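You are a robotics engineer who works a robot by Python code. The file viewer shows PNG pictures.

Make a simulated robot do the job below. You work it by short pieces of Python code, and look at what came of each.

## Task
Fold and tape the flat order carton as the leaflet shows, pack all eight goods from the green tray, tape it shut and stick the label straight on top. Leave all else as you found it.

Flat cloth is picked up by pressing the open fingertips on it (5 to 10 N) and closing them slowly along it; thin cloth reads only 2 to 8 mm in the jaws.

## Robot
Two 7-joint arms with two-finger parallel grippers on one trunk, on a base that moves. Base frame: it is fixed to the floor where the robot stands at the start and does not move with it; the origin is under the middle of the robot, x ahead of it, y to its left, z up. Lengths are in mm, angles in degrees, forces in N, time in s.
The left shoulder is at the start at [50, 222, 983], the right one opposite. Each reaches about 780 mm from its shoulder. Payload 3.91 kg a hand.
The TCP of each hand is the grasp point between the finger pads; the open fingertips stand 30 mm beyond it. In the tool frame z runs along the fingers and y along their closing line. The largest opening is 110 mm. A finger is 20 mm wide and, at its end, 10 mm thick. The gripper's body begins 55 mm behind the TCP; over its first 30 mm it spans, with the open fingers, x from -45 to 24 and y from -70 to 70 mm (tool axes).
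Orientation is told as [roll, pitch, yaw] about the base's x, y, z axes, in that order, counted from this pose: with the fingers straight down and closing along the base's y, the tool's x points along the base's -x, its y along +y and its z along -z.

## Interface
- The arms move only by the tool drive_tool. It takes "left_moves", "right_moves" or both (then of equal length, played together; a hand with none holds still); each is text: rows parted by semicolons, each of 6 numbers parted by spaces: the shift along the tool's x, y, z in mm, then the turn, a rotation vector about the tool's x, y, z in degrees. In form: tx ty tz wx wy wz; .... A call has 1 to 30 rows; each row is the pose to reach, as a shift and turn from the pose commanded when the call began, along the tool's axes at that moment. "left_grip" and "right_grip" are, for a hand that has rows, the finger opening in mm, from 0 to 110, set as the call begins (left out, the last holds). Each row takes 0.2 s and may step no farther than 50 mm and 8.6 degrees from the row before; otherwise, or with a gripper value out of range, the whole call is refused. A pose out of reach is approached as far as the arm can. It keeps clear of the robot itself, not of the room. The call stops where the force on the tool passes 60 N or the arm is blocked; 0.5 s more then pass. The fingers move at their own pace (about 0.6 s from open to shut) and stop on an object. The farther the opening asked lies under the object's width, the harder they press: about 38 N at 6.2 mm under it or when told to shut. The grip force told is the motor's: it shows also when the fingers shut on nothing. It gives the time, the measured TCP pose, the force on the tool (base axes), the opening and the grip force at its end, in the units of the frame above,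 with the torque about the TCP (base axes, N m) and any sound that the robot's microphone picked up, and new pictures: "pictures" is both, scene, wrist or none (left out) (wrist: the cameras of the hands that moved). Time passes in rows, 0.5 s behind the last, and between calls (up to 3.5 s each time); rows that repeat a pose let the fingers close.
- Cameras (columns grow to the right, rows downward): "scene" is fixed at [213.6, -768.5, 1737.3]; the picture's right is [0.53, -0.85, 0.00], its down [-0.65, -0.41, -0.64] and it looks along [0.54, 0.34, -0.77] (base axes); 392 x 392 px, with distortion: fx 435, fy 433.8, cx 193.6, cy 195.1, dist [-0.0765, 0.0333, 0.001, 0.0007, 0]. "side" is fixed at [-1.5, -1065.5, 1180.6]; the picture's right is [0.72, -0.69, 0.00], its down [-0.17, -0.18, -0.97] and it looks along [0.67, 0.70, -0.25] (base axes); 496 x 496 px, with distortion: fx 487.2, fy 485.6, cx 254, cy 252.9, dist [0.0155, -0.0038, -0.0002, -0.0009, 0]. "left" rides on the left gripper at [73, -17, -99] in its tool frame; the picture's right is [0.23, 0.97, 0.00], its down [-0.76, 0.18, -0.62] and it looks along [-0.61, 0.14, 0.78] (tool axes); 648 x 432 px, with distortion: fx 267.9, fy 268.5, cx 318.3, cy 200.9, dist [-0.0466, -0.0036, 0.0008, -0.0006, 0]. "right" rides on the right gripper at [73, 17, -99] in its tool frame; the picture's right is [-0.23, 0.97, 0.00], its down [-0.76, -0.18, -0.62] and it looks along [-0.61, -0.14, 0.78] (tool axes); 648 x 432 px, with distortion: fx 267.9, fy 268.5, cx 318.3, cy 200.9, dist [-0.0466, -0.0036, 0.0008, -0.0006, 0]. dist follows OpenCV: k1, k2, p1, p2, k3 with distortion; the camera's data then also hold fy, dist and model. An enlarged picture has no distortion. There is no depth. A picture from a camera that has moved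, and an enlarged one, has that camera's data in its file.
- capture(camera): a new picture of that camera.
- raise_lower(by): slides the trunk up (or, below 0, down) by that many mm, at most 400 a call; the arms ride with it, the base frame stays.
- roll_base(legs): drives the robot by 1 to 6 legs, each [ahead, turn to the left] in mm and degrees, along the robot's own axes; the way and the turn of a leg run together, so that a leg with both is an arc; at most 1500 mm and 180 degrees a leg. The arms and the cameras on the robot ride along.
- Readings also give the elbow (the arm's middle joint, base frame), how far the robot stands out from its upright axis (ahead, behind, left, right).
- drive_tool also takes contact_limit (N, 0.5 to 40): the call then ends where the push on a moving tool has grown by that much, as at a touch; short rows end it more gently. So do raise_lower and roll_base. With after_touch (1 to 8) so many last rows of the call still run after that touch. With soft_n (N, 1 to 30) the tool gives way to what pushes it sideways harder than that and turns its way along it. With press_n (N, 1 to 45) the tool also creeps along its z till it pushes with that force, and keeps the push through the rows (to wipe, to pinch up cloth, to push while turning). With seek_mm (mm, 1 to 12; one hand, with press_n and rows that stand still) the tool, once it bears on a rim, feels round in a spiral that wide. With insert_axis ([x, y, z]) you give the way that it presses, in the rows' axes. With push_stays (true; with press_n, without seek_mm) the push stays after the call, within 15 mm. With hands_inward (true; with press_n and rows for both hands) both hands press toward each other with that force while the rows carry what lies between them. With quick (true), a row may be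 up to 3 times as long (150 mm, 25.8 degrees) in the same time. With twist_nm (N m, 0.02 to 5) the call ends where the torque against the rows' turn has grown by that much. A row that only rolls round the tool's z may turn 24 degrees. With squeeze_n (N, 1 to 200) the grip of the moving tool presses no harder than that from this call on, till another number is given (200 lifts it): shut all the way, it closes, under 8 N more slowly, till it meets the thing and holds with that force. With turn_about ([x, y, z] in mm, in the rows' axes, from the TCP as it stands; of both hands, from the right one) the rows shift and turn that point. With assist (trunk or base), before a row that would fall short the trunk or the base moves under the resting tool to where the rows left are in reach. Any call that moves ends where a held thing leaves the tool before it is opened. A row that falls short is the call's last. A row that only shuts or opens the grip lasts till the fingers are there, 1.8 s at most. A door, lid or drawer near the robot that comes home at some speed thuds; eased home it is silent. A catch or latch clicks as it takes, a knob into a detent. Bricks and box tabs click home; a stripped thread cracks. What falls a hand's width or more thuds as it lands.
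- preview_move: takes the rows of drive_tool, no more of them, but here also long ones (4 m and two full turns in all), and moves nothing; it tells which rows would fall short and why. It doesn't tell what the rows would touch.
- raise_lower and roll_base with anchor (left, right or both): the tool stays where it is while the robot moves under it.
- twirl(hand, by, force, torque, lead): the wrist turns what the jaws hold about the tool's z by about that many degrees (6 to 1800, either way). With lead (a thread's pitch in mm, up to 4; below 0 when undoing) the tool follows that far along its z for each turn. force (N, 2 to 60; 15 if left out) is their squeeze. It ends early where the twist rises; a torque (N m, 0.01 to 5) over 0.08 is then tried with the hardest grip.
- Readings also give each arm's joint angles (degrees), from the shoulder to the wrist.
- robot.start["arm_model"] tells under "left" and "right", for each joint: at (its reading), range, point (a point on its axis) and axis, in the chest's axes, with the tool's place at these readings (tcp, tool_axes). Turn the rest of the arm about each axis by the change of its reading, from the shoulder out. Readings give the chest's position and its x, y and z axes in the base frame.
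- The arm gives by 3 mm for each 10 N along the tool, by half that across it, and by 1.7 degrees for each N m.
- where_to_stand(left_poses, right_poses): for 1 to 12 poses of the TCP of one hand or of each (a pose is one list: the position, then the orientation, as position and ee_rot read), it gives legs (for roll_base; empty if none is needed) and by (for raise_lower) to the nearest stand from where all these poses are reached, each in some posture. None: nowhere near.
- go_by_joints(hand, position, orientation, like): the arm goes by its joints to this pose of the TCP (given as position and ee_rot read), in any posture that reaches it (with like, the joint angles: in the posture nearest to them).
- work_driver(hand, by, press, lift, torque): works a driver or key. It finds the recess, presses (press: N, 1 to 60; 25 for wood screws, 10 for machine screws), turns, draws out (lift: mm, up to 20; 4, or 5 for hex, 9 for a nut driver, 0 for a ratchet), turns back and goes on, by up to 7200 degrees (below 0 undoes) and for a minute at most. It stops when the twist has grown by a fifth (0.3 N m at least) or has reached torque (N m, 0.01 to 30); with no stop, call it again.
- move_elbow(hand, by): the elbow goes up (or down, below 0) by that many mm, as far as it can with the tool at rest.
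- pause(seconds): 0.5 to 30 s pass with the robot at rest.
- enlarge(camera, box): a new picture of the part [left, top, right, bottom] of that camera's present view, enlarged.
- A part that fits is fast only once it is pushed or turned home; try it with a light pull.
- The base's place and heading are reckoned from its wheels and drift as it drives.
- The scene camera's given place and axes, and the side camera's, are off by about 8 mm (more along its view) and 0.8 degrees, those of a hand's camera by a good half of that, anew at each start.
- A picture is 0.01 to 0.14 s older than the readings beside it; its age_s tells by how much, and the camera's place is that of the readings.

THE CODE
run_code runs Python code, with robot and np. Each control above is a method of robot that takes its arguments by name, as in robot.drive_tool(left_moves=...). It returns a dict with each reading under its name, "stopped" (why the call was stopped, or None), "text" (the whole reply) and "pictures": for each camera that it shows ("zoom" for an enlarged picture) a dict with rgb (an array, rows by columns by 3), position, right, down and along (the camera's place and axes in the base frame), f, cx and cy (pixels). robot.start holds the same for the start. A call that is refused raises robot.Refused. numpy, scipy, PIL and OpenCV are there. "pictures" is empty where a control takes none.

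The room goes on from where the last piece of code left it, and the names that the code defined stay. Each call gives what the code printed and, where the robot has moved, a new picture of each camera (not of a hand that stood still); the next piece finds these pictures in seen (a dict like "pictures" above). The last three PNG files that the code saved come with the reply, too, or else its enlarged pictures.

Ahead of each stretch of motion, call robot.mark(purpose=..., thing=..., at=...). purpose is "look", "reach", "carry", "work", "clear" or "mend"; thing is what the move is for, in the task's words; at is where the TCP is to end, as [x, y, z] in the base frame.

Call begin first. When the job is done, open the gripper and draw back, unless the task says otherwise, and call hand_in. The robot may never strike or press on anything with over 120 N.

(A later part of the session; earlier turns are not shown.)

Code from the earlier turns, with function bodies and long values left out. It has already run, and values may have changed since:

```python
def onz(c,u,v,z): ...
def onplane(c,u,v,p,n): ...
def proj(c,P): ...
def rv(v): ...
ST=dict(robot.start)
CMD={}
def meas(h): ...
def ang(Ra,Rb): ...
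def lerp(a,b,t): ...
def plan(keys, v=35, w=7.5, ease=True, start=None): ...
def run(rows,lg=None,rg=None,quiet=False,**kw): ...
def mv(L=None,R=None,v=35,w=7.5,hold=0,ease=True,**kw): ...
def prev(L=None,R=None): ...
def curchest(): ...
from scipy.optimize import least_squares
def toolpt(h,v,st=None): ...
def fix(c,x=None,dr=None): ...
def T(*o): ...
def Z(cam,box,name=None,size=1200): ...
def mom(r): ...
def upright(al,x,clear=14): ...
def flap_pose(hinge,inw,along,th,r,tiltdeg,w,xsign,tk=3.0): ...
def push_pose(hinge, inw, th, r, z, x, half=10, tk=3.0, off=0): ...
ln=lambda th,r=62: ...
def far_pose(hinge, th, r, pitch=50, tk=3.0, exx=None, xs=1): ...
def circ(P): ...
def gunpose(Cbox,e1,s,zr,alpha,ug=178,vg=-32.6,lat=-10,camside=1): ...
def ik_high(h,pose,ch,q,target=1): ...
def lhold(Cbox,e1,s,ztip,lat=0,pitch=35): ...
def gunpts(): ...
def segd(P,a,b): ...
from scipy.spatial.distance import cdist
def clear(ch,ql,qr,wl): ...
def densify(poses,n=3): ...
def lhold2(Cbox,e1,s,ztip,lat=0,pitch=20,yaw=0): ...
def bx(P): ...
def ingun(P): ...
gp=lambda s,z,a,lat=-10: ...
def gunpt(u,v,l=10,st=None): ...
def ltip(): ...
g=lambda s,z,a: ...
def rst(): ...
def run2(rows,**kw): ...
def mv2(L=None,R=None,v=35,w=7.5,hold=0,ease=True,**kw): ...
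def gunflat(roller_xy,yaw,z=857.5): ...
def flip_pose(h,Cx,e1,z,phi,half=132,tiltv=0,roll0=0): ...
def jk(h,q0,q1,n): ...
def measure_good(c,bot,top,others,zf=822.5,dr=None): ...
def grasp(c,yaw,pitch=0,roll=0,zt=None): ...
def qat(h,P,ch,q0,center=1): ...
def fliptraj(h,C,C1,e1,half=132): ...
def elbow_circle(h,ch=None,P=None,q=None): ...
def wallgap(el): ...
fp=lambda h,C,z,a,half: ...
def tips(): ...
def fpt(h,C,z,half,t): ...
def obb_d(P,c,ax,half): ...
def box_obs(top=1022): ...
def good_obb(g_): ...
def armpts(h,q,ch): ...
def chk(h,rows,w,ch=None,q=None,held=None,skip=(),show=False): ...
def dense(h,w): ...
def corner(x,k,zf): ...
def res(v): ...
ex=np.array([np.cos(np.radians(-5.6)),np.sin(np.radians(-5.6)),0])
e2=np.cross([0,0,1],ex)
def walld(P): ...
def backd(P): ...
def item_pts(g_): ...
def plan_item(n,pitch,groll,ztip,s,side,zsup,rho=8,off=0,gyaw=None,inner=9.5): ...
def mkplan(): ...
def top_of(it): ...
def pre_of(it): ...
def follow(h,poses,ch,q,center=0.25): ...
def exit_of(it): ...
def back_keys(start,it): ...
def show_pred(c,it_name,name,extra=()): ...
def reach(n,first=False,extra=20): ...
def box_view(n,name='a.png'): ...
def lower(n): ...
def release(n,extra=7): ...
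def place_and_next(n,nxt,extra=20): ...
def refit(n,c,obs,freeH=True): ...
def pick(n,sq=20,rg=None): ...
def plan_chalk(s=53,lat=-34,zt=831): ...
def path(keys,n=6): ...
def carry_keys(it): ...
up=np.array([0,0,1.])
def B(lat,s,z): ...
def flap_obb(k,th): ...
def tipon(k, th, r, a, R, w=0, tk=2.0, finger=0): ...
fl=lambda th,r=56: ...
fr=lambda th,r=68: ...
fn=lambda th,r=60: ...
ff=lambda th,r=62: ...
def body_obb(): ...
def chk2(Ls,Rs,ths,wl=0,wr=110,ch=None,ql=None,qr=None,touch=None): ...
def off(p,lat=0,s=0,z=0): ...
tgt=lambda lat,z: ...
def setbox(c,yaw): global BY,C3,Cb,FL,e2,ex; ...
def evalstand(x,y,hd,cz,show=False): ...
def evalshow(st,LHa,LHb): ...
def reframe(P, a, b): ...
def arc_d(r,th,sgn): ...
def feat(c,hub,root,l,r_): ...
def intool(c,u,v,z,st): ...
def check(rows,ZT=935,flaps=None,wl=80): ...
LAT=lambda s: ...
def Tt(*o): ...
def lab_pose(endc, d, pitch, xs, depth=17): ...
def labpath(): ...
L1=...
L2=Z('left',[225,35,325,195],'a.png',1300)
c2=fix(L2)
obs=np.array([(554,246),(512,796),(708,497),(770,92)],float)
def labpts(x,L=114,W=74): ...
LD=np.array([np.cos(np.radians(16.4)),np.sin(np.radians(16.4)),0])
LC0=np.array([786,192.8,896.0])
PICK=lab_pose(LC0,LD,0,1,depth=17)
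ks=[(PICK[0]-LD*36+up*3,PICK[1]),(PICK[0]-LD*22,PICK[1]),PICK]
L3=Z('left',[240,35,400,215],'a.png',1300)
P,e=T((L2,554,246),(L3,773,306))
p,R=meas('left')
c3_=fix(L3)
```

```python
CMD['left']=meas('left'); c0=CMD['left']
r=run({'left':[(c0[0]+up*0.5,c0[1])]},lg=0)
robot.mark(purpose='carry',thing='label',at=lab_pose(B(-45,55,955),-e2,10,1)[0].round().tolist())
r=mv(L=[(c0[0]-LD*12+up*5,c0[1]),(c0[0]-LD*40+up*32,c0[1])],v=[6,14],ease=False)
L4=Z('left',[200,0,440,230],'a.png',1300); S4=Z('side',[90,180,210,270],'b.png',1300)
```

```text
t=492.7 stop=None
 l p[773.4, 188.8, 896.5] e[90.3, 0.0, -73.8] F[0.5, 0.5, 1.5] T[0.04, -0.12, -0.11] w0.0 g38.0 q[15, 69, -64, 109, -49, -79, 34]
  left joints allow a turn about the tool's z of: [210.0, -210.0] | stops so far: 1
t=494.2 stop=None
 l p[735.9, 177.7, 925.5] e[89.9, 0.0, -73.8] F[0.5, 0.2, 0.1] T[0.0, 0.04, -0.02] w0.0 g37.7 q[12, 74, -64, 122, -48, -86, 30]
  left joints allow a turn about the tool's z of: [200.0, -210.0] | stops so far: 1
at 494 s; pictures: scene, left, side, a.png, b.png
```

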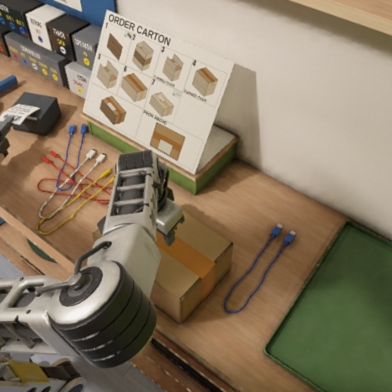

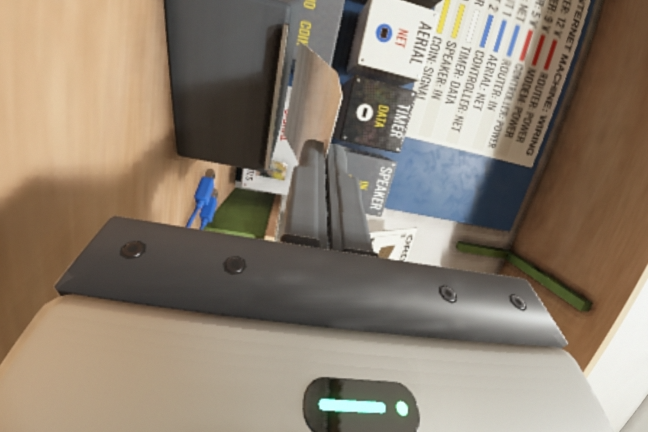

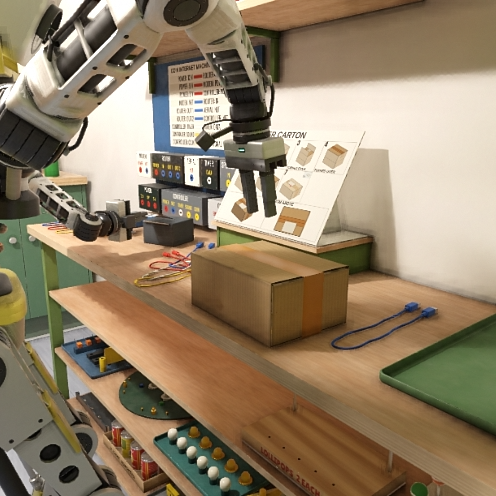

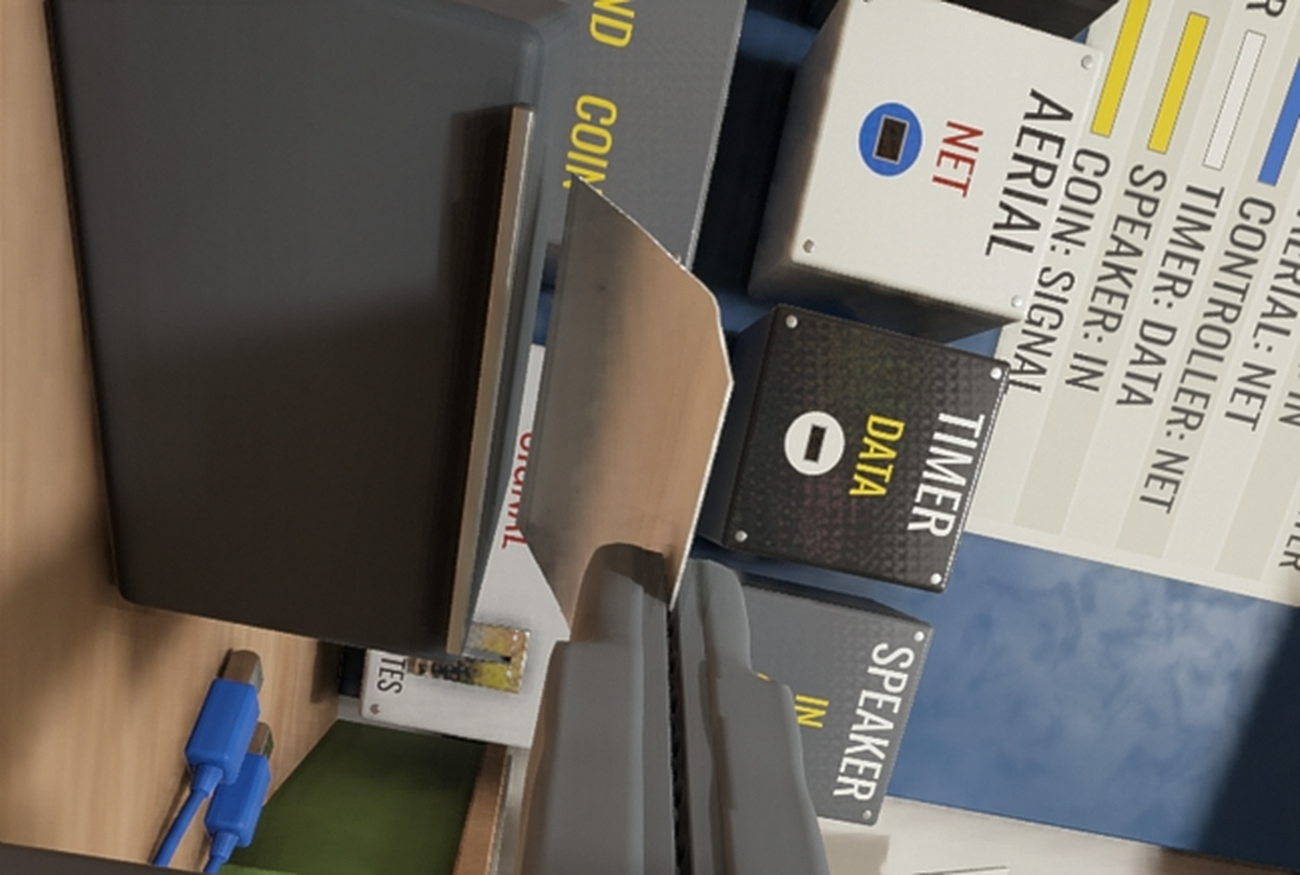

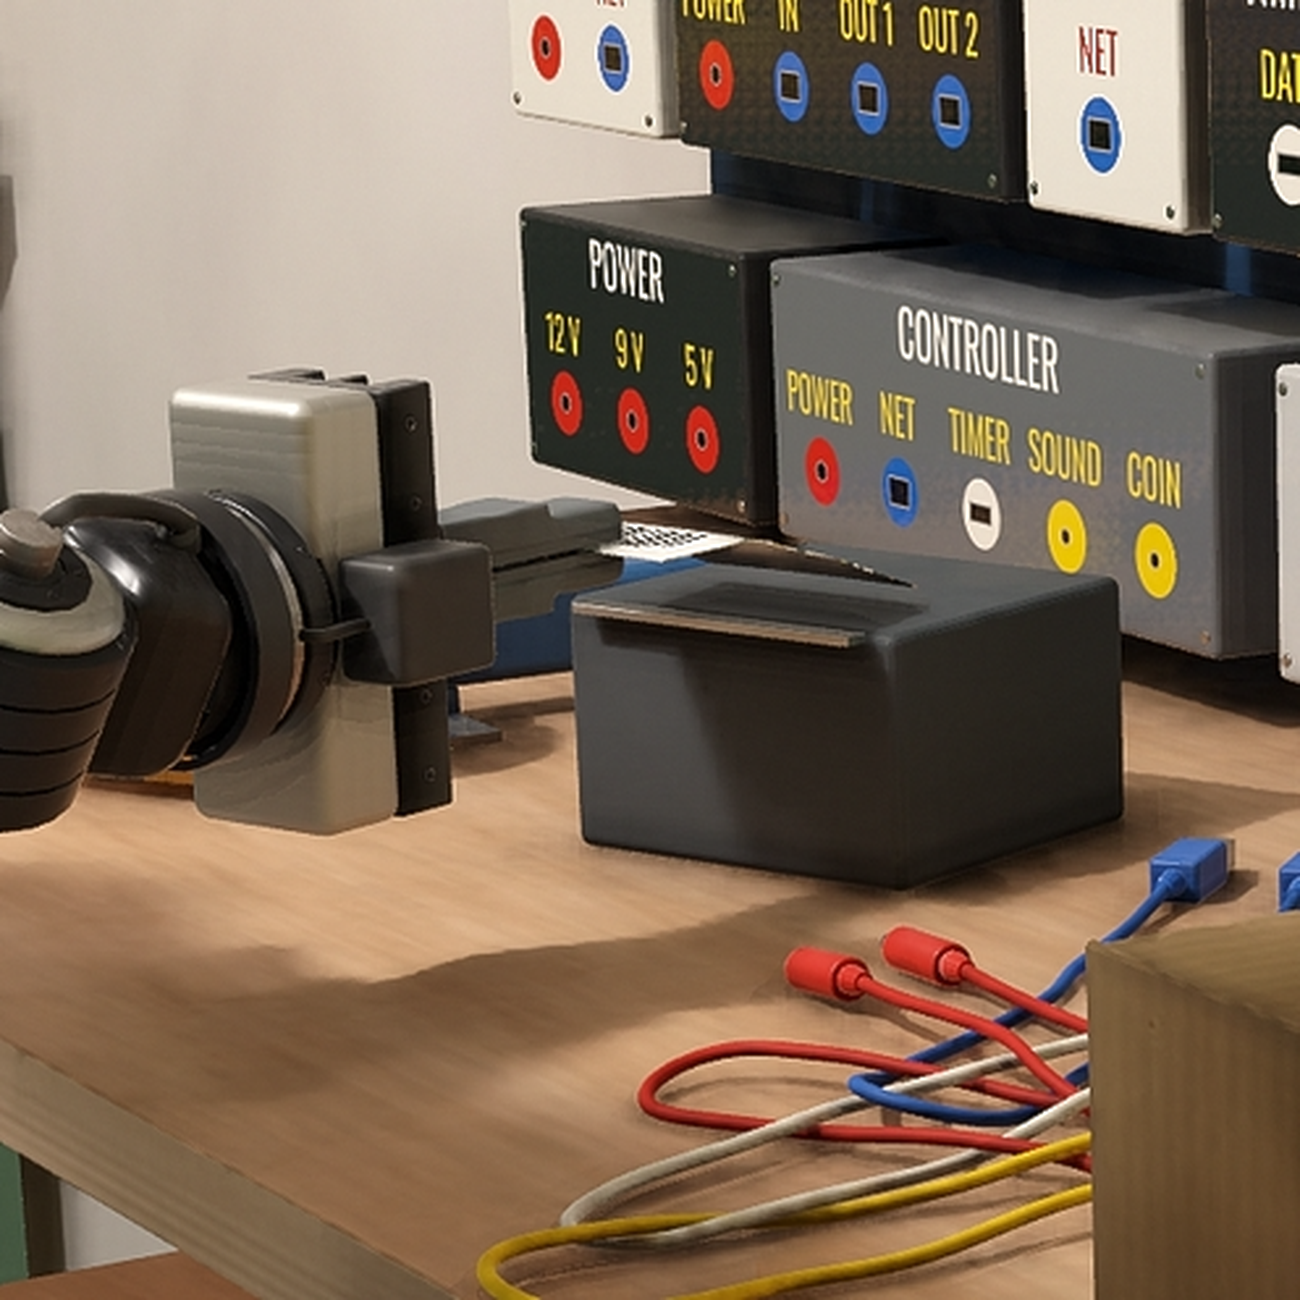

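```python
p,R=meas('left'); c4=fix(L4)
for u,v in[(733,383),(713,298),(690,272),(650,238),(610,205),(577,176)]: print((R.T@(onplane(c4,u,v,p+R[:,0]*38.2,R[:,0])-p)).round(1))
print('far right',(R.T@(onplane(c4,519,520,p-R[:,0]*36.8,R[:,0])-p)).round(1))
CH=curchest(); CMD['left']=meas('left'); CMD['right']=meas('right')
HOVL=lab_pose(B(-45,57,1000),-e2,6,1,depth=14.3); c0=CMD['left']
ks=[(c0[0]+[-5,-25,50],lerp(c0,HOVL,0.08)[1]),(np.array([722,-70,1015.]),lerp(c0,HOVL,0.5)[1]),(HOVL[0]+[15,70,10],lerp(c0,HOVL,0.9)[1]),HOVL]
rows=plan({'left':ks},v=[24,34,34,26],w=6.5)
F=follow('left',rows['left'],CH,ST['left_joint angles']); PRr=CMD['right'][0]+dense('right',40)@CMD['right'][1].T
for (p,R),f in zip(rows['left'],F):
    tip=p+np.array([[x,-24,126] for x in(-38,38)])@R.T; W=p+dense('left',0)@R.T
    print(p.round(),f[0].round(),round(f[2]),f[4].round(),'label xmax',tip[:,0].max().round(),'z',tip[:,2].min().round(),'hand zmin',W[:,2].min().round(),'xmax',W[:,0].max().round(),'to R',round(min(cdist(W,PRr).min(),cdist(tip,PRr).min())))
rr=prev(L=rows['left'])
```

```text
[38.2  0.8  9.6]
[38.2  0.7 46.4]
[38.2 -2.1 59. ]
[38.2 -8.1 76.3]
[ 38.2 -15.2  96. ]
[ 38.2 -22.2 117.1]
far right [-36.8 -22.8 123.3]
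[735. 172. 936.] [ 12.  76. -63. 123. -48. -84.  29.] 21 [ 452.  349. 1089.] label xmax 866.0 z 912.0 hand zmin 876.0 xmax 766.0 to R 513
[733. 162. 957.] [ 12.  79. -61. 128. -47. -82.  28.] 16 [ 450.  355. 1107.] label xmax 863.0 z 932.0 hand zmin 897.0 xmax 764.0 to R 508
[731. 150. 976.] [ 12.  82. -60. 132. -47. -79.  28.] 12 [ 448.  359. 1123.] label xmax 860.0 z 951.0 hand zmin 916.0 xmax 762.0 to R 504
[730. 120. 981.] [ 12.  81. -60. 133. -49. -74.  26.] 11 [ 449.  358. 1119.] label xmax 855.0 z 955.0 hand zmin 922.0 xmax 760.0 to R 489
[728.  91. 987.] [ 13.  80. -59. 134. -50. -69.  23.] 10 [ 451.  356. 1114.] label xmax 857.0 z 960.0 hand zmin 927.0 xmax 759.0 to R 470
[727.  61. 992.] [ 15.  79. -59. 135. -50. -63.  21.] 9 [ 454.  354. 1108.] label xmax 858.0 z 964.0 hand zmin 933.0 xmax 759.0 to R 449
[726.  32. 997.] [ 16.  77. -58. 136. -49. -56.  18.] 8 [ 458.  350. 1100.] label xmax 857.0 z 968.0 hand zmin 938.0 xmax 758.0 to R 426
[ 725.    2. 1002.] [ 19.  75. -58. 136. -48. -50.  15.] 8 [ 464.  345. 1091.] label xmax 854.0 z 973.0 hand zmin 944.0 xmax 756.0 to R 403
[ 724.  -27. 1007.] [ 22.  72. -58. 135. -45. -43.  12.] 9 [ 472.  339. 1081.] label xmax 850.0 z 977.0 hand zmin 949.0 xmax 755.0 to R 374
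[ 723.  -57. 1013.] [ 25.  69. -58. 134. -41. -37.   7.] 10 [ 482.  330. 1071.] label xmax 845.0 z 981.0 hand zmin 955.0 xmax 753.0 to R 337
[ 714.  -86. 1015.] [ 29.  66. -60. 133. -37. -31.   3.] 11 [ 493.  320. 1062.] label xmax 830.0 z 983.0 hand zmin 957.0 xmax 743.0 to R 296
[ 701. -115. 1014.] [ 32.  63. -63. 132. -33. -27.  -2.] 12 [ 504.  309. 1054.] label xmax 809.0 z 981.0 hand zmin 957.0 xmax 727.0 to R 253
[ 687. -144. 1014.] [ 37.  60. -66. 131. -29. -23.  -6.] 13 [ 519.  295. 1048.] label xmax 787.0 z 980.0 hand zmin 957.0 xmax 717.0 to R 211
[ 673. -174. 1013.] [ 42.  56. -71. 129. -24. -20. -10.] 15 [ 536.  279. 1045.] label xmax 763.0 z 979.0 hand zmin 957.0 xmax 717.0 to R 170
[ 659. -203. 1013.] [ 47.  52. -76. 127. -20. -16. -13.] 17 [ 555.  260. 1045.] label xmax 738.0 z 978.0 hand zmin 957.0 xmax 717.0 to R 133
[ 645. -232. 1012.] [ 53.  47. -81. 123. -16. -13. -15.] 21 [ 574.  239. 1049.] label xmax 712.0 z 977.0 hand zmin 957.0 xmax 716.0 to R 99
[ 631. -261. 1012.] [ 58.  42. -85. 120. -13.  -9. -16.] 24 [ 594.  214. 1054.] label xmax 685.0 z 976.0 hand zmin 957.0 xmax 715.0 to R 74
[ 620. -289. 1010.] [ 62.  37. -88. 115. -11.  -5. -16.] 29 [ 609.  187. 1060.] label xmax 662.0 z 974.0 hand zmin 956.0 xmax 714.0 to R 60
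[ 615. -314. 1007.] [ 64.  32. -90. 110. -10.  -1. -16.] 34 [ 619.  162. 1062.] label xmax 648.0 z 970.0 hand zmin 953.0 xmax 717.0 to R 62
[ 610. -338. 1003.] [ 66.  27. -92. 105.  -9.   3. -15.] 39 [ 627.  135. 1065.] label xmax 634.0 z 966.0 hand zmin 949.0 xmax 720.0 to R 69
[ 607. -351. 1002.] [ 67.  25. -92. 102.  -9.   5. -15.] 42 [ 630.  122. 1066.] label xmax 627.0 z 965.0 hand zmin 948.0 xmax 722.0 to R 58
every row is in reach
at 494 s; pictures: scene, side
```

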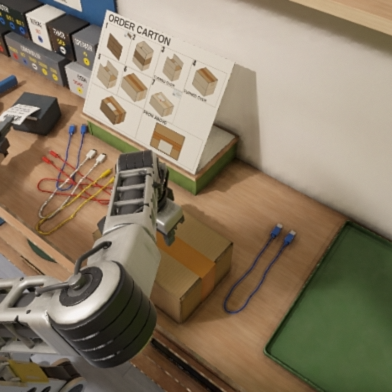

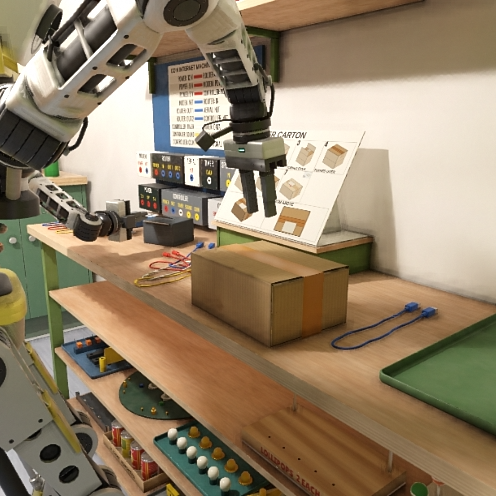

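```python
r=run(rows); print(ST['left_elbow'],(meas('left')[0]-HOVL[0]).round(1),ang(meas('left')[1],HOVL[1]))
R2_=Z('right',[170,0,560,200],'a.png',1400); L5=Z('left',[200,0,440,230],'b.png',1200); S5=Z('side',[170,180,370,310],'c.png',1300)
```

```text
t=498.9 stop=None
 l p[606.6, -351.4, 1002.1] e[84.1, 0.2, 171.7] F[-0.4, -0.2, 0.2] T[-0.01, -0.01, -0.03] w0.0 g38.0 q[66, 25, -92, 102, -14, 6, -11]
  left joints allow a turn about the tool's z of: [210.0, -260.0] | stops so far: 1
[629.4, 121.1, 1062.3] [-0.3 -0.9  0.5] 0.2693553807997476
at 499 s; pictures: scene, left, side, a.png, b.png, c.png
```

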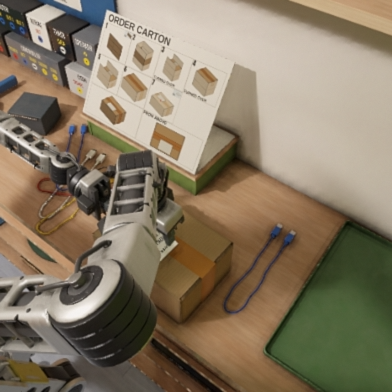

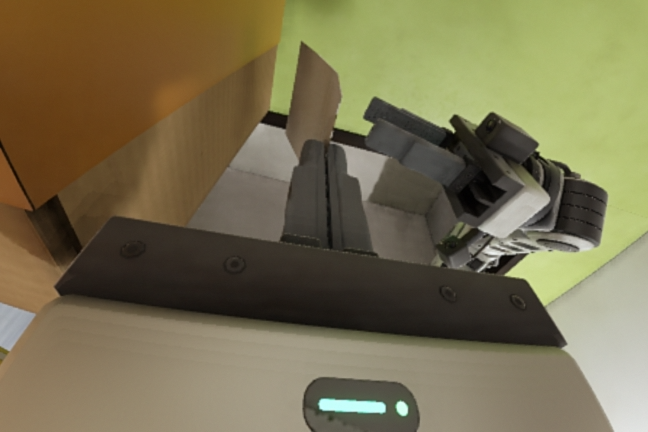

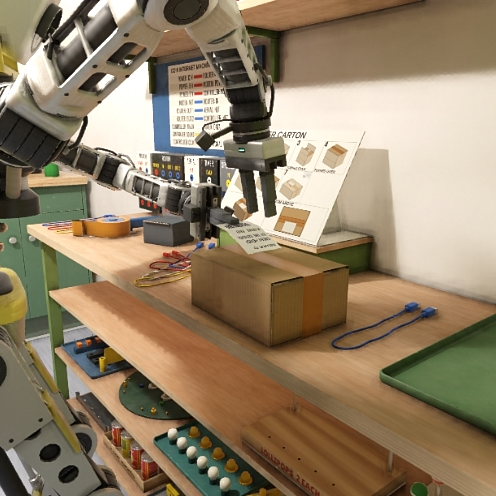

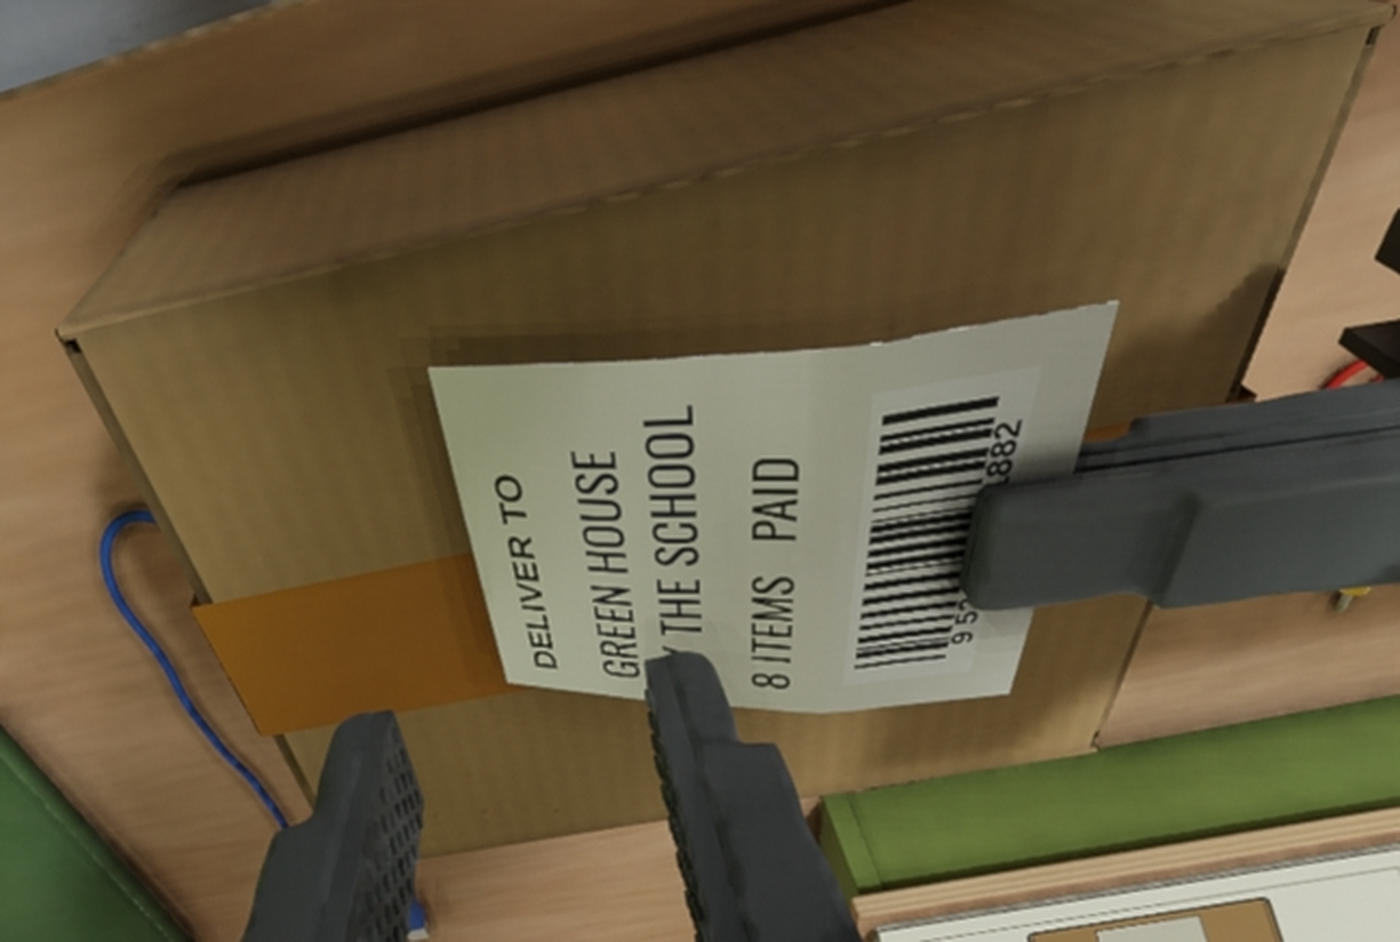

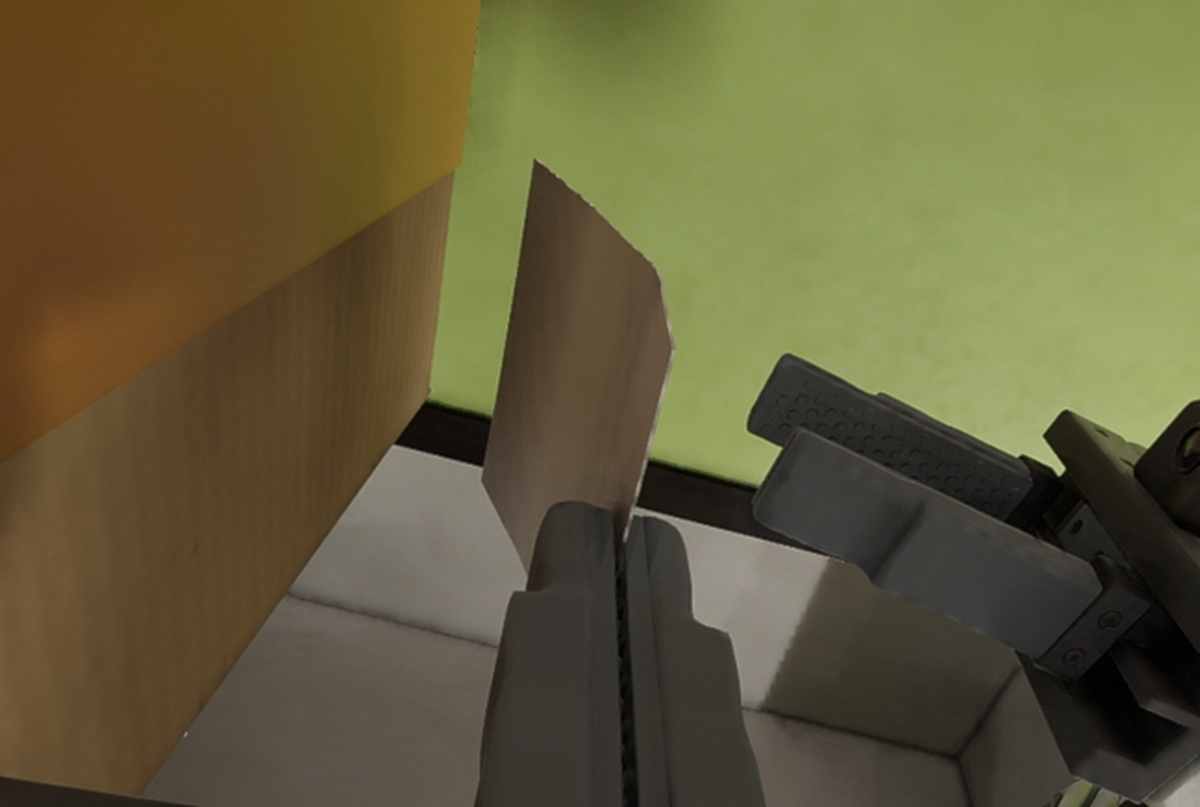

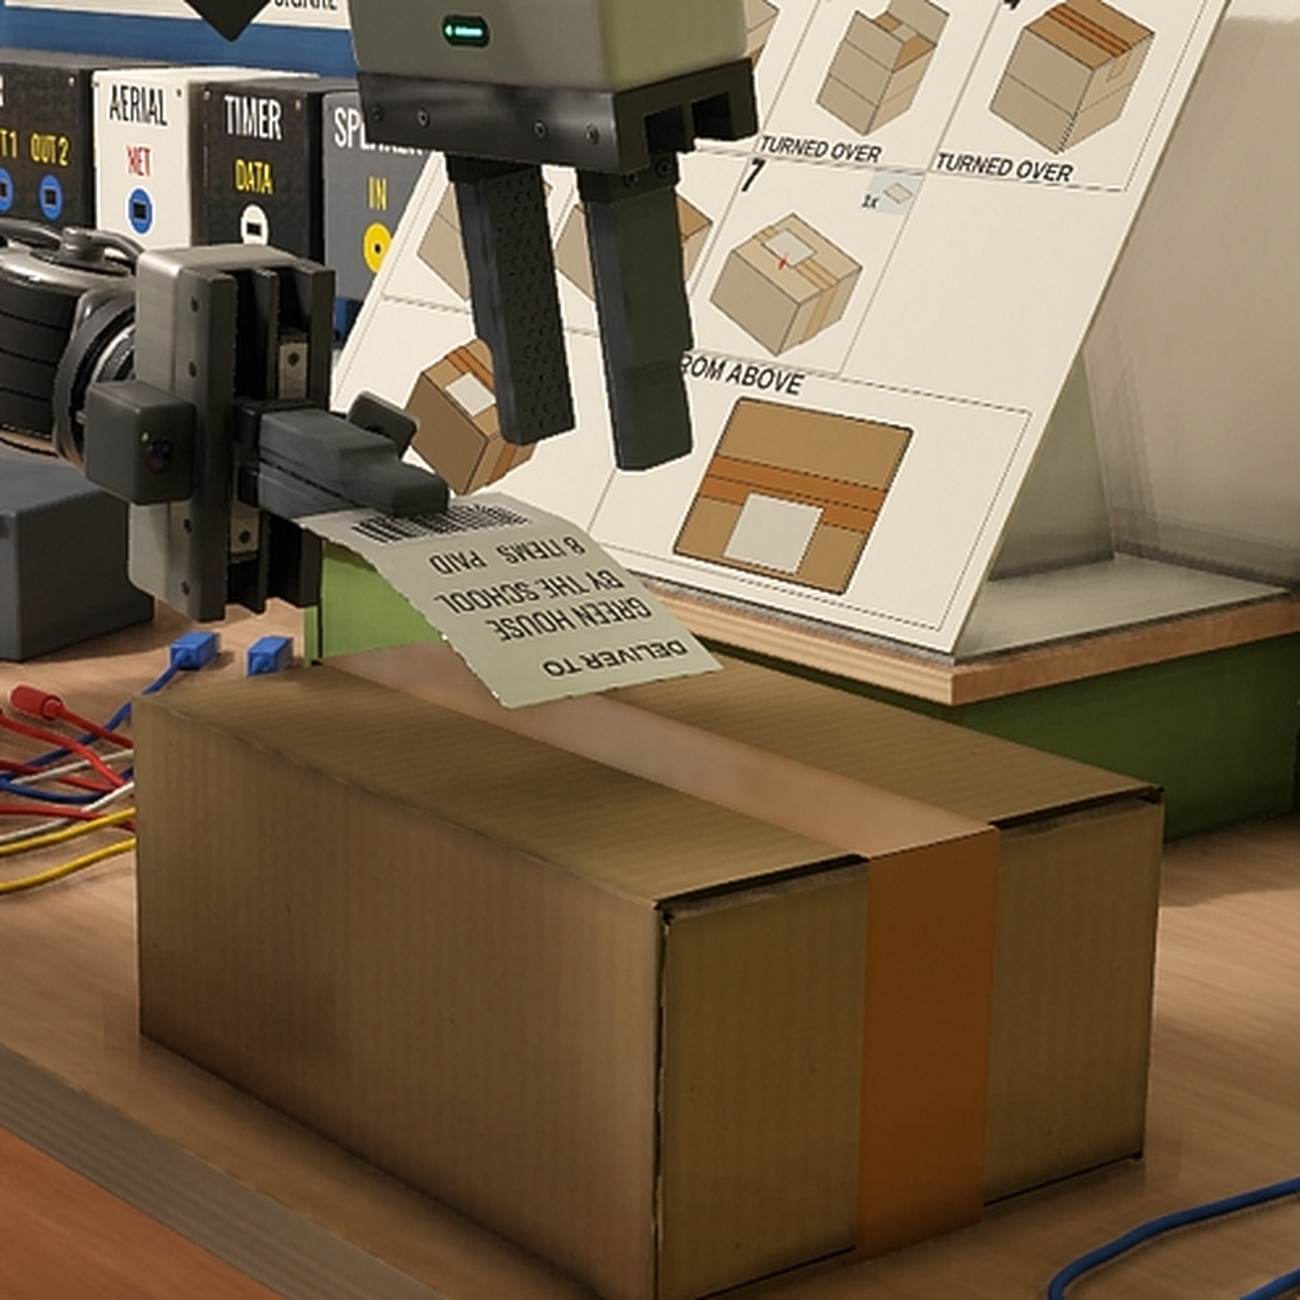

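```python
for nm,a,b in(('grip far',(1009,693),(675,349)),('hinge far',(828,712),(655,266)),('free far',(506,683),(535,158)),('free near',(429,367),(483,481))):
    P,e=T((R2_,*a),(L5,*b)); print(nm,bx(P),e)
p,R=meas('left'); c_=fix(R2_)
for nm,uv in(('grip near',(1118,300)),('grip far',(1009,693)),('hinge near',(878,343)),('hinge far',(828,712))):
    P=onplane(c_,*uv,p+R[:,1]*0.5,R[:,1]); print(nm,bx(P),(R.T@(P-p)).round(1))
print('box',[bx(onz(c_,u,v,z)) for u,v,z in[(57,331,934),(1395,8,934),(193,605,936),(262,734,936),(1250,398,936)]])
print('tips',bx(toolpt('left',[0,0,30])))
```

```text
grip far [  -4.3   55.1 1001.4] [0.1, 0.1]
hinge far [ -3.2  19.3 996.7] [0.2, 0.2]
free far [ -3.3 -51.3 966.8] [0.0, 0.0]
free near [-78.8 -50.8 966.8] [0.1, 0.1]
grip near [ -79.3   55.  1000.7] [-34.    0.5  16.8]
grip far [  -4.2   55.3 1001.1] [41.1  0.5 16.3]
hinge near [-78.9  21.6 997.3] [-33.6   0.5  50.4]
hinge far [ -3.9  19.1 997.3] [41.4  0.5 52.7]
box [array([ -90.3, -129.7,  934. ]), array([-90.9, 129.6, 934. ]), array([ -23.2, -131.2,  936. ]), array([  23.3, -131.4,  936. ]), array([-22.8, 130.9, 936. ])]
tips [-45.3  41.9 999. ]
at 499 s; pictures: none, as the robot has not moved
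```

```python
Hl=np.array([3.8,0.5,52.0])   # middle of the label's bend, in tool axes
def lay(s,z,pitch,lat=-45.5):
    R=rv([0,0,-0.3])@lab_pose(B(0,0,0),-e2,pitch,1)[1]; return (B(lat,s,z)-R@Hl,R)
keysL=[lay(10,990,13),lay(9,977,15),lay(14.8,965,20),lay(18.2,955,23),lay(20.1,945,26),lay(20.7,938.5,28)]
rows=plan({'left':keysL},v=[9,7,6,6,5,4],w=2.5,ease=False)
F=follow('left',rows['left'],curchest(),ST['left_joint angles'])
bo=(B(0,0,(820+935)/2),np.column_stack([ex,e2,up]),np.array([91,133,57.5]))
def densefull(w):
    P=[[x,y,z] for x in(-25,0,25) for y in np.linspace(-62,62,32) for z in(-55,-70,-85,-105)]
    return np.vstack([dense('left',w),P])
for (p,R),f in zip(rows['left'],F):
    W=densefull(0); d=obb_d(p+W@R.T,*bo); body=W[:,2]<=-55
    print(bx(p),f[0].round(),'body',d[body].min().round(1),'fingers',d[~body].min().round(1))
rr=prev(L=rows['left'])
```

```text
[ -46.4   68.6 1001.5] [ 70.  24. -95. 102. -13.   3.  -9.] body 13.2 fingers 51.2
[ -47.7   64.6 1001.3] [ 74.  23. -99. 102. -12.   2.  -7.] body 15.7 fingers 50.9
[ -49.    60.8 1000.9] [  77.   21. -102.  102.  -10.    0.   -5.] body 17.9 fingers 49.3
[-49.   59.9 994.3] [  78.   21. -103.  102.  -10.    0.   -5.] body 12.7 fingers 42.2
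[-49.   60.1 988.7] [  80.   20. -105.  102.   -9.   -0.   -4.] body 9.1 fingers 35.9
[-49.   62.3 985.1] [  83.   20. -108.  102.   -8.   -1.   -3.] body 8.4 fingers 31.2
[-49.   64.3 981. ] [  86.   19. -111.  102.   -7.   -1.   -2.] body 8.5 fingers 26.1
[-49.   66.1 975.6] [  88.   18. -113.  102.   -5.   -2.   -1.] body 8.9 fingers 19.7
[-49.1  66.7 970.7] [  90.   17. -115.  102.   -4.   -2.   -1.] body 9.5 fingers 14.1
[-49.1  67.  966.3] [  92.   15. -117.  102.   -3.   -2.   -0.] body 9.8 fingers 9.0
[-49.1  66.9 962.5] [  93.   14. -119.  101.   -1.   -2.    0.] body 9.5 fingers 4.6
every row is in reach
at 499 s; pictures: scene, side
```

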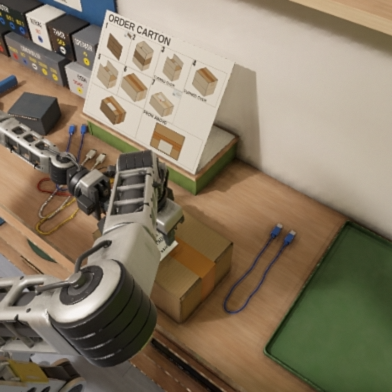

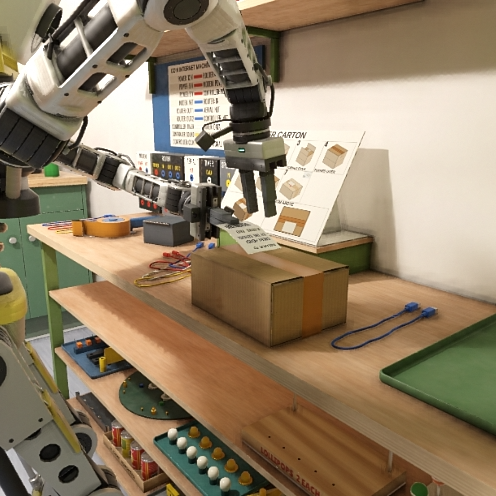

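```python
CMD['left']=meas('left')
robot.mark(purpose='carry',thing='label',at=keysL[-1][0].round().tolist())
k0=lay(9,982,15)
r=mv(L=[keysL[0],k0],v=[9,7],w=3,ease=False); e=meas('left')[0]-k0[0]; print(e.round(1),ang(meas('left')[1],k0[1]))
if np.linalg.norm(e)<3.5 and not r['stopped']:
    CMD['left']=meas('left')
    r=mv(L=keysL[1:-1]+[lay(20.6,940,27.5)],v=[6,6,6,5,4],w=2.5,ease=False)
p,R=meas('left'); print('bend at',bx(p+R@Hl))
R3_=Z('right',[170,0,560,200],'a.png',1400); L6=Z('left',[200,0,440,230],'b.png',1200); S6=Z('side',[190,210,330,300],'c.png',1300)
```

```text
t=500.1 stop=None
 l p[602.0, -362.9, 996.1] e[74.8, 0.1, 171.9] F[-0.3, -0.1, -1.0] T[0.02, 0.01, -0.01] w0.0 g37.9 q[80, 21, -104, 102, -9, 0, -4]
  left joints allow a turn about the tool's z of: [260.0, -280.0] | stops so far: 1
[0.9 0.2 1.1] 0.4154780468471434
t=502.2 stop=None
 l p[601.6, -355.2, 962.0] e[62.5, -0.2, 171.5] F[-0.1, -0.3, -0.7] T[-0.02, 0.0, 0.01] w0.0 g37.8 q[93, 15, -118, 101, -3, -2, 1]
  left joints allow a turn about the tool's z of: [270.0, -300.0] | stops so far: 1
bend at [-46.2  20.9 938.4]
at 502 s; pictures: scene, left, side, a.png, b.png, c.png
```

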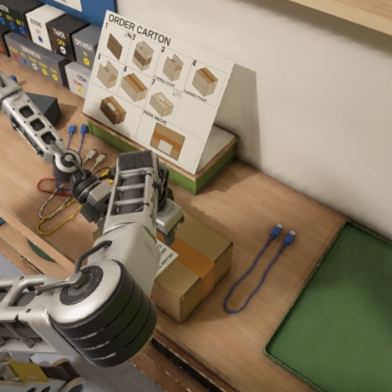

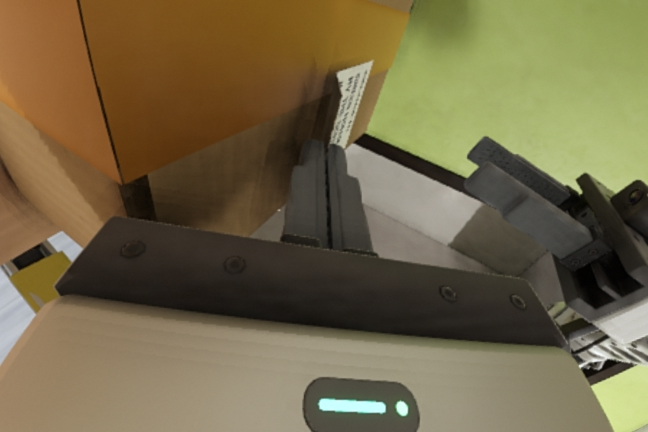

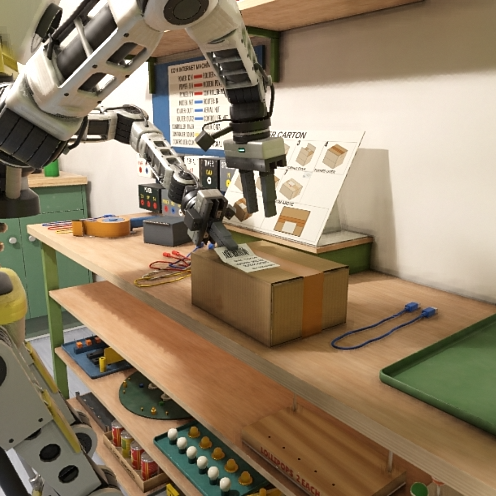

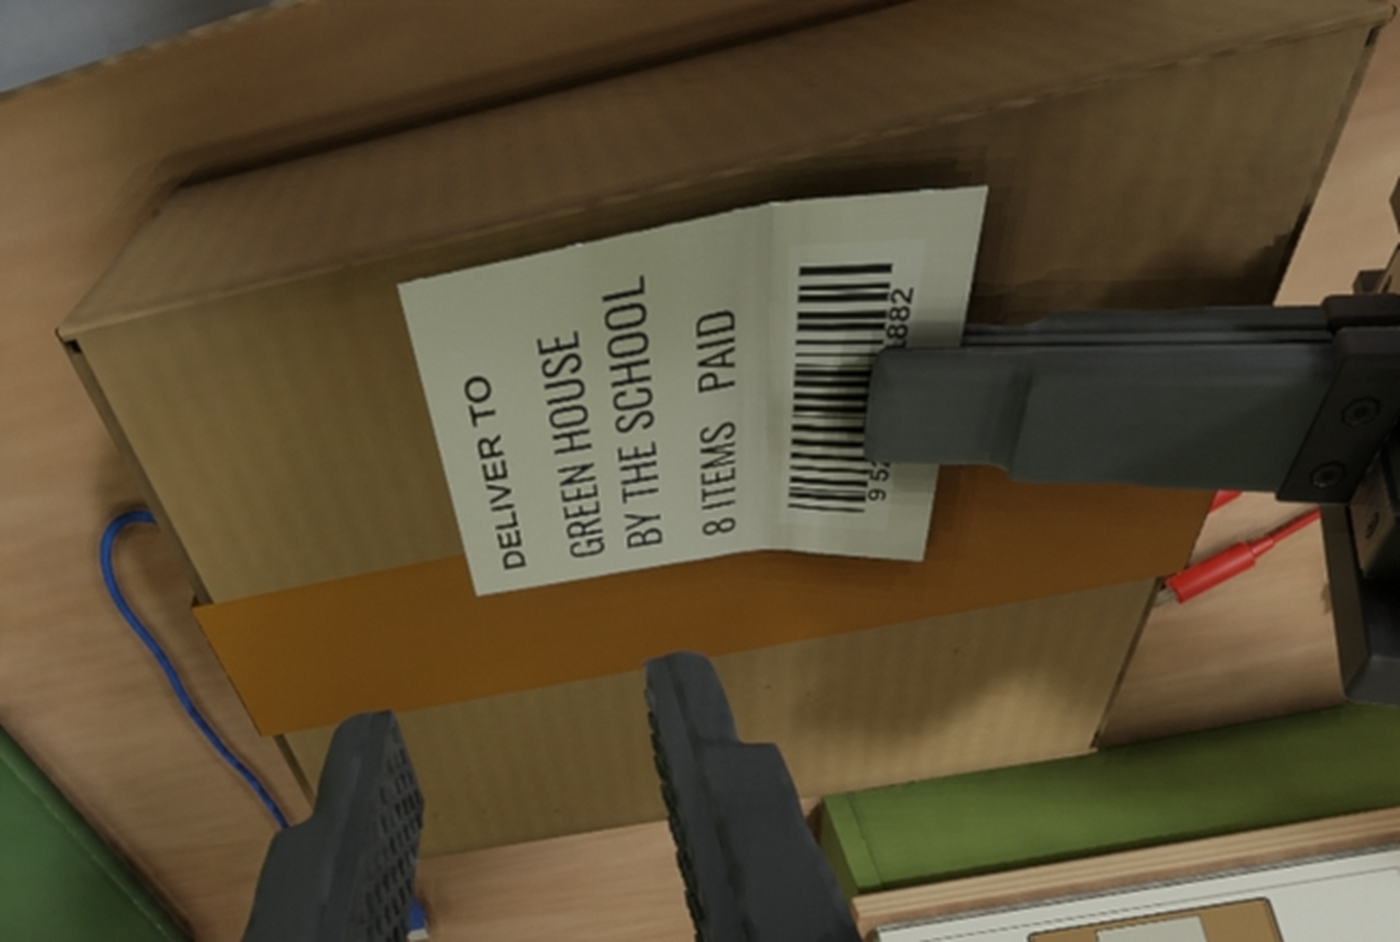

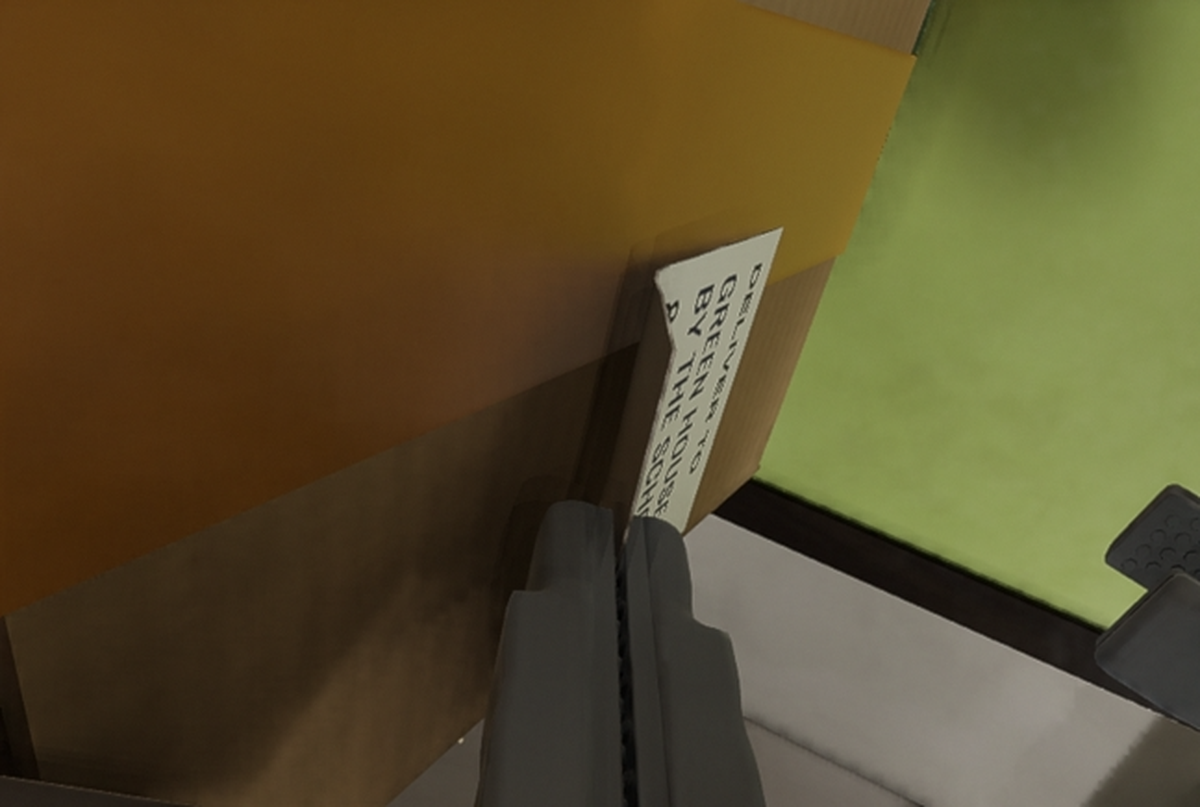

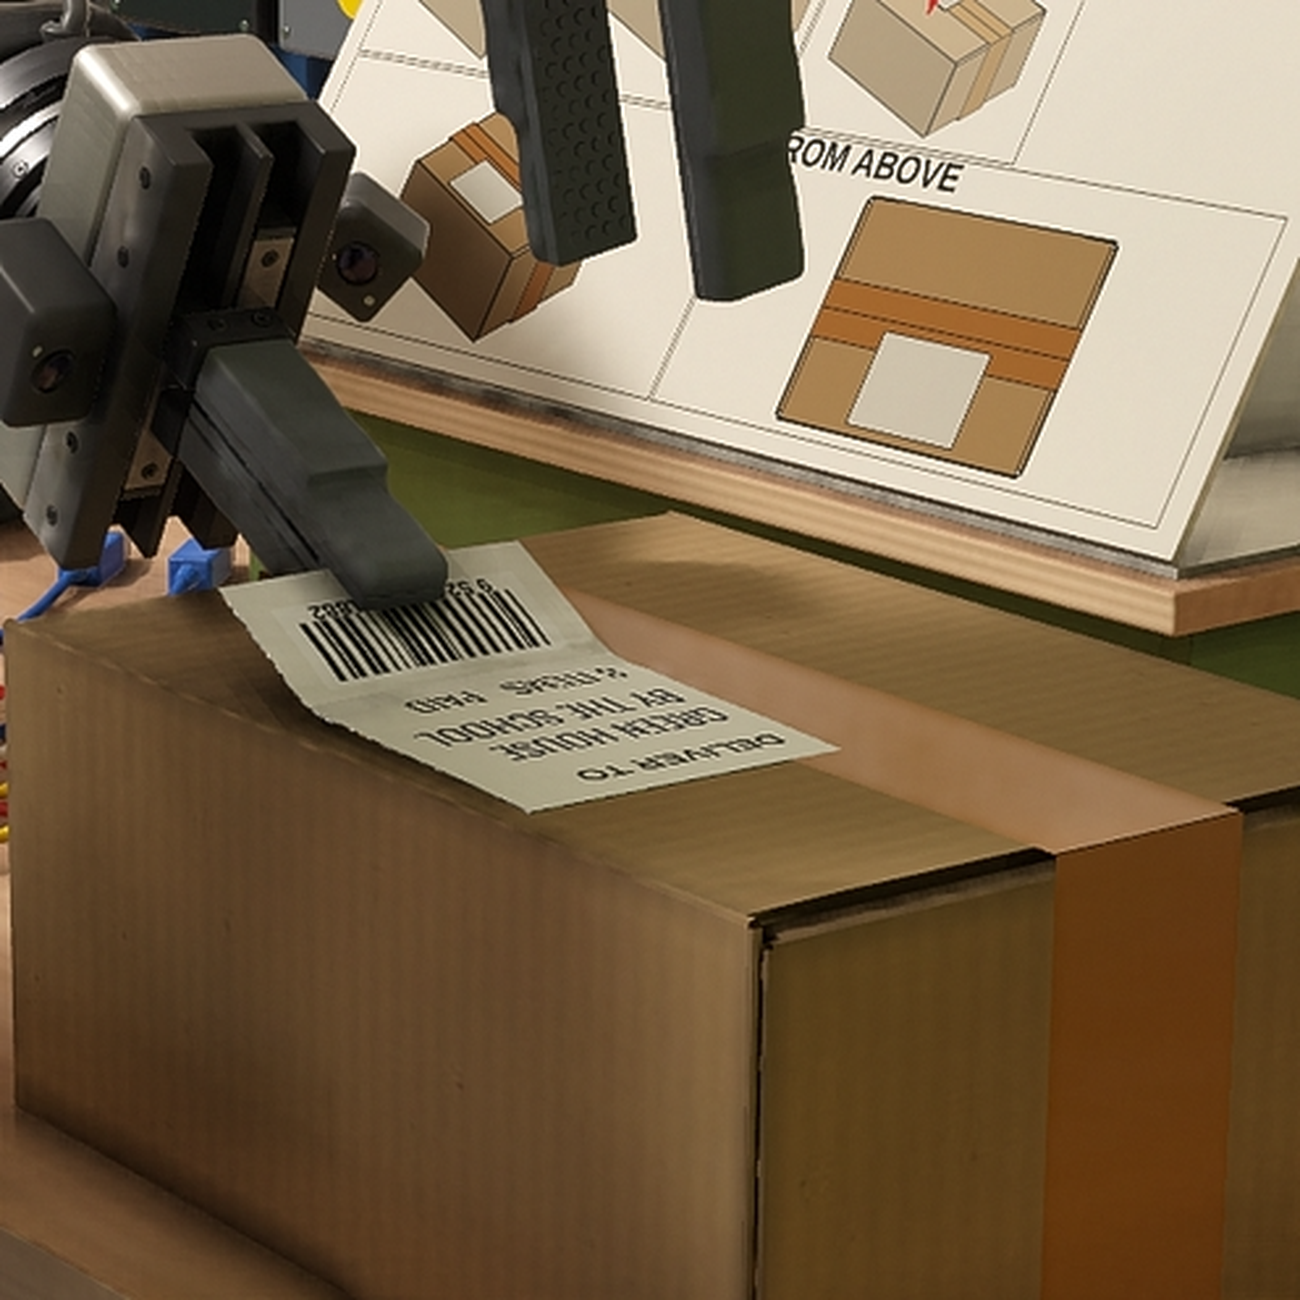

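```python
for nm,a,b in(('grip far',(923,561),(675,349)),('bend far',(765,548),(656,271)),('free far',(477,595),(783,228))):
    P,e=T((R3_,*a),(L6,*b)); print(nm,bx(P),e)
c_=fix(R3_)
a,b=onz(c_,398,284,935.5),onz(c_,477,595,935.5); print('free end',bx(a),bx(b),'angle',np.degrees(np.arctan2((b-a)@e2,(b-a)@ex)).round(2))
p,R=meas('left')
for nm,uv in(('grip near',(987,186)),('bend near',(772,203))): print(nm,bx(onplane(c_,*uv,p+R[:,1]*0.5,R[:,1])))
print('mid near',bx(onplane(c_,580,243,B(-83.7,0,0),ex)),'lower tip',bx(toolpt('left',[0,-10,30])))
```

```text
grip far [-10.1  51.8 957.1] [0.5, 0.5]
bend far [-10.3  18.7 939.3] [0.5, 0.5]
free far [-10.7 -56.6 936.5] [0.3, 0.3]
free end [-84.8 -56.6 935.5] [ -9.8 -56.9 935.5] angle -0.23
grip near [-84.1  52.8 955. ]
bend near [-84.3  19.  937.5]
mid near [-83.7 -18.5 932.3] lower tip [-49.8  45.3 939.3]
at 502 s; pictures: none, as the robot has not moved
```

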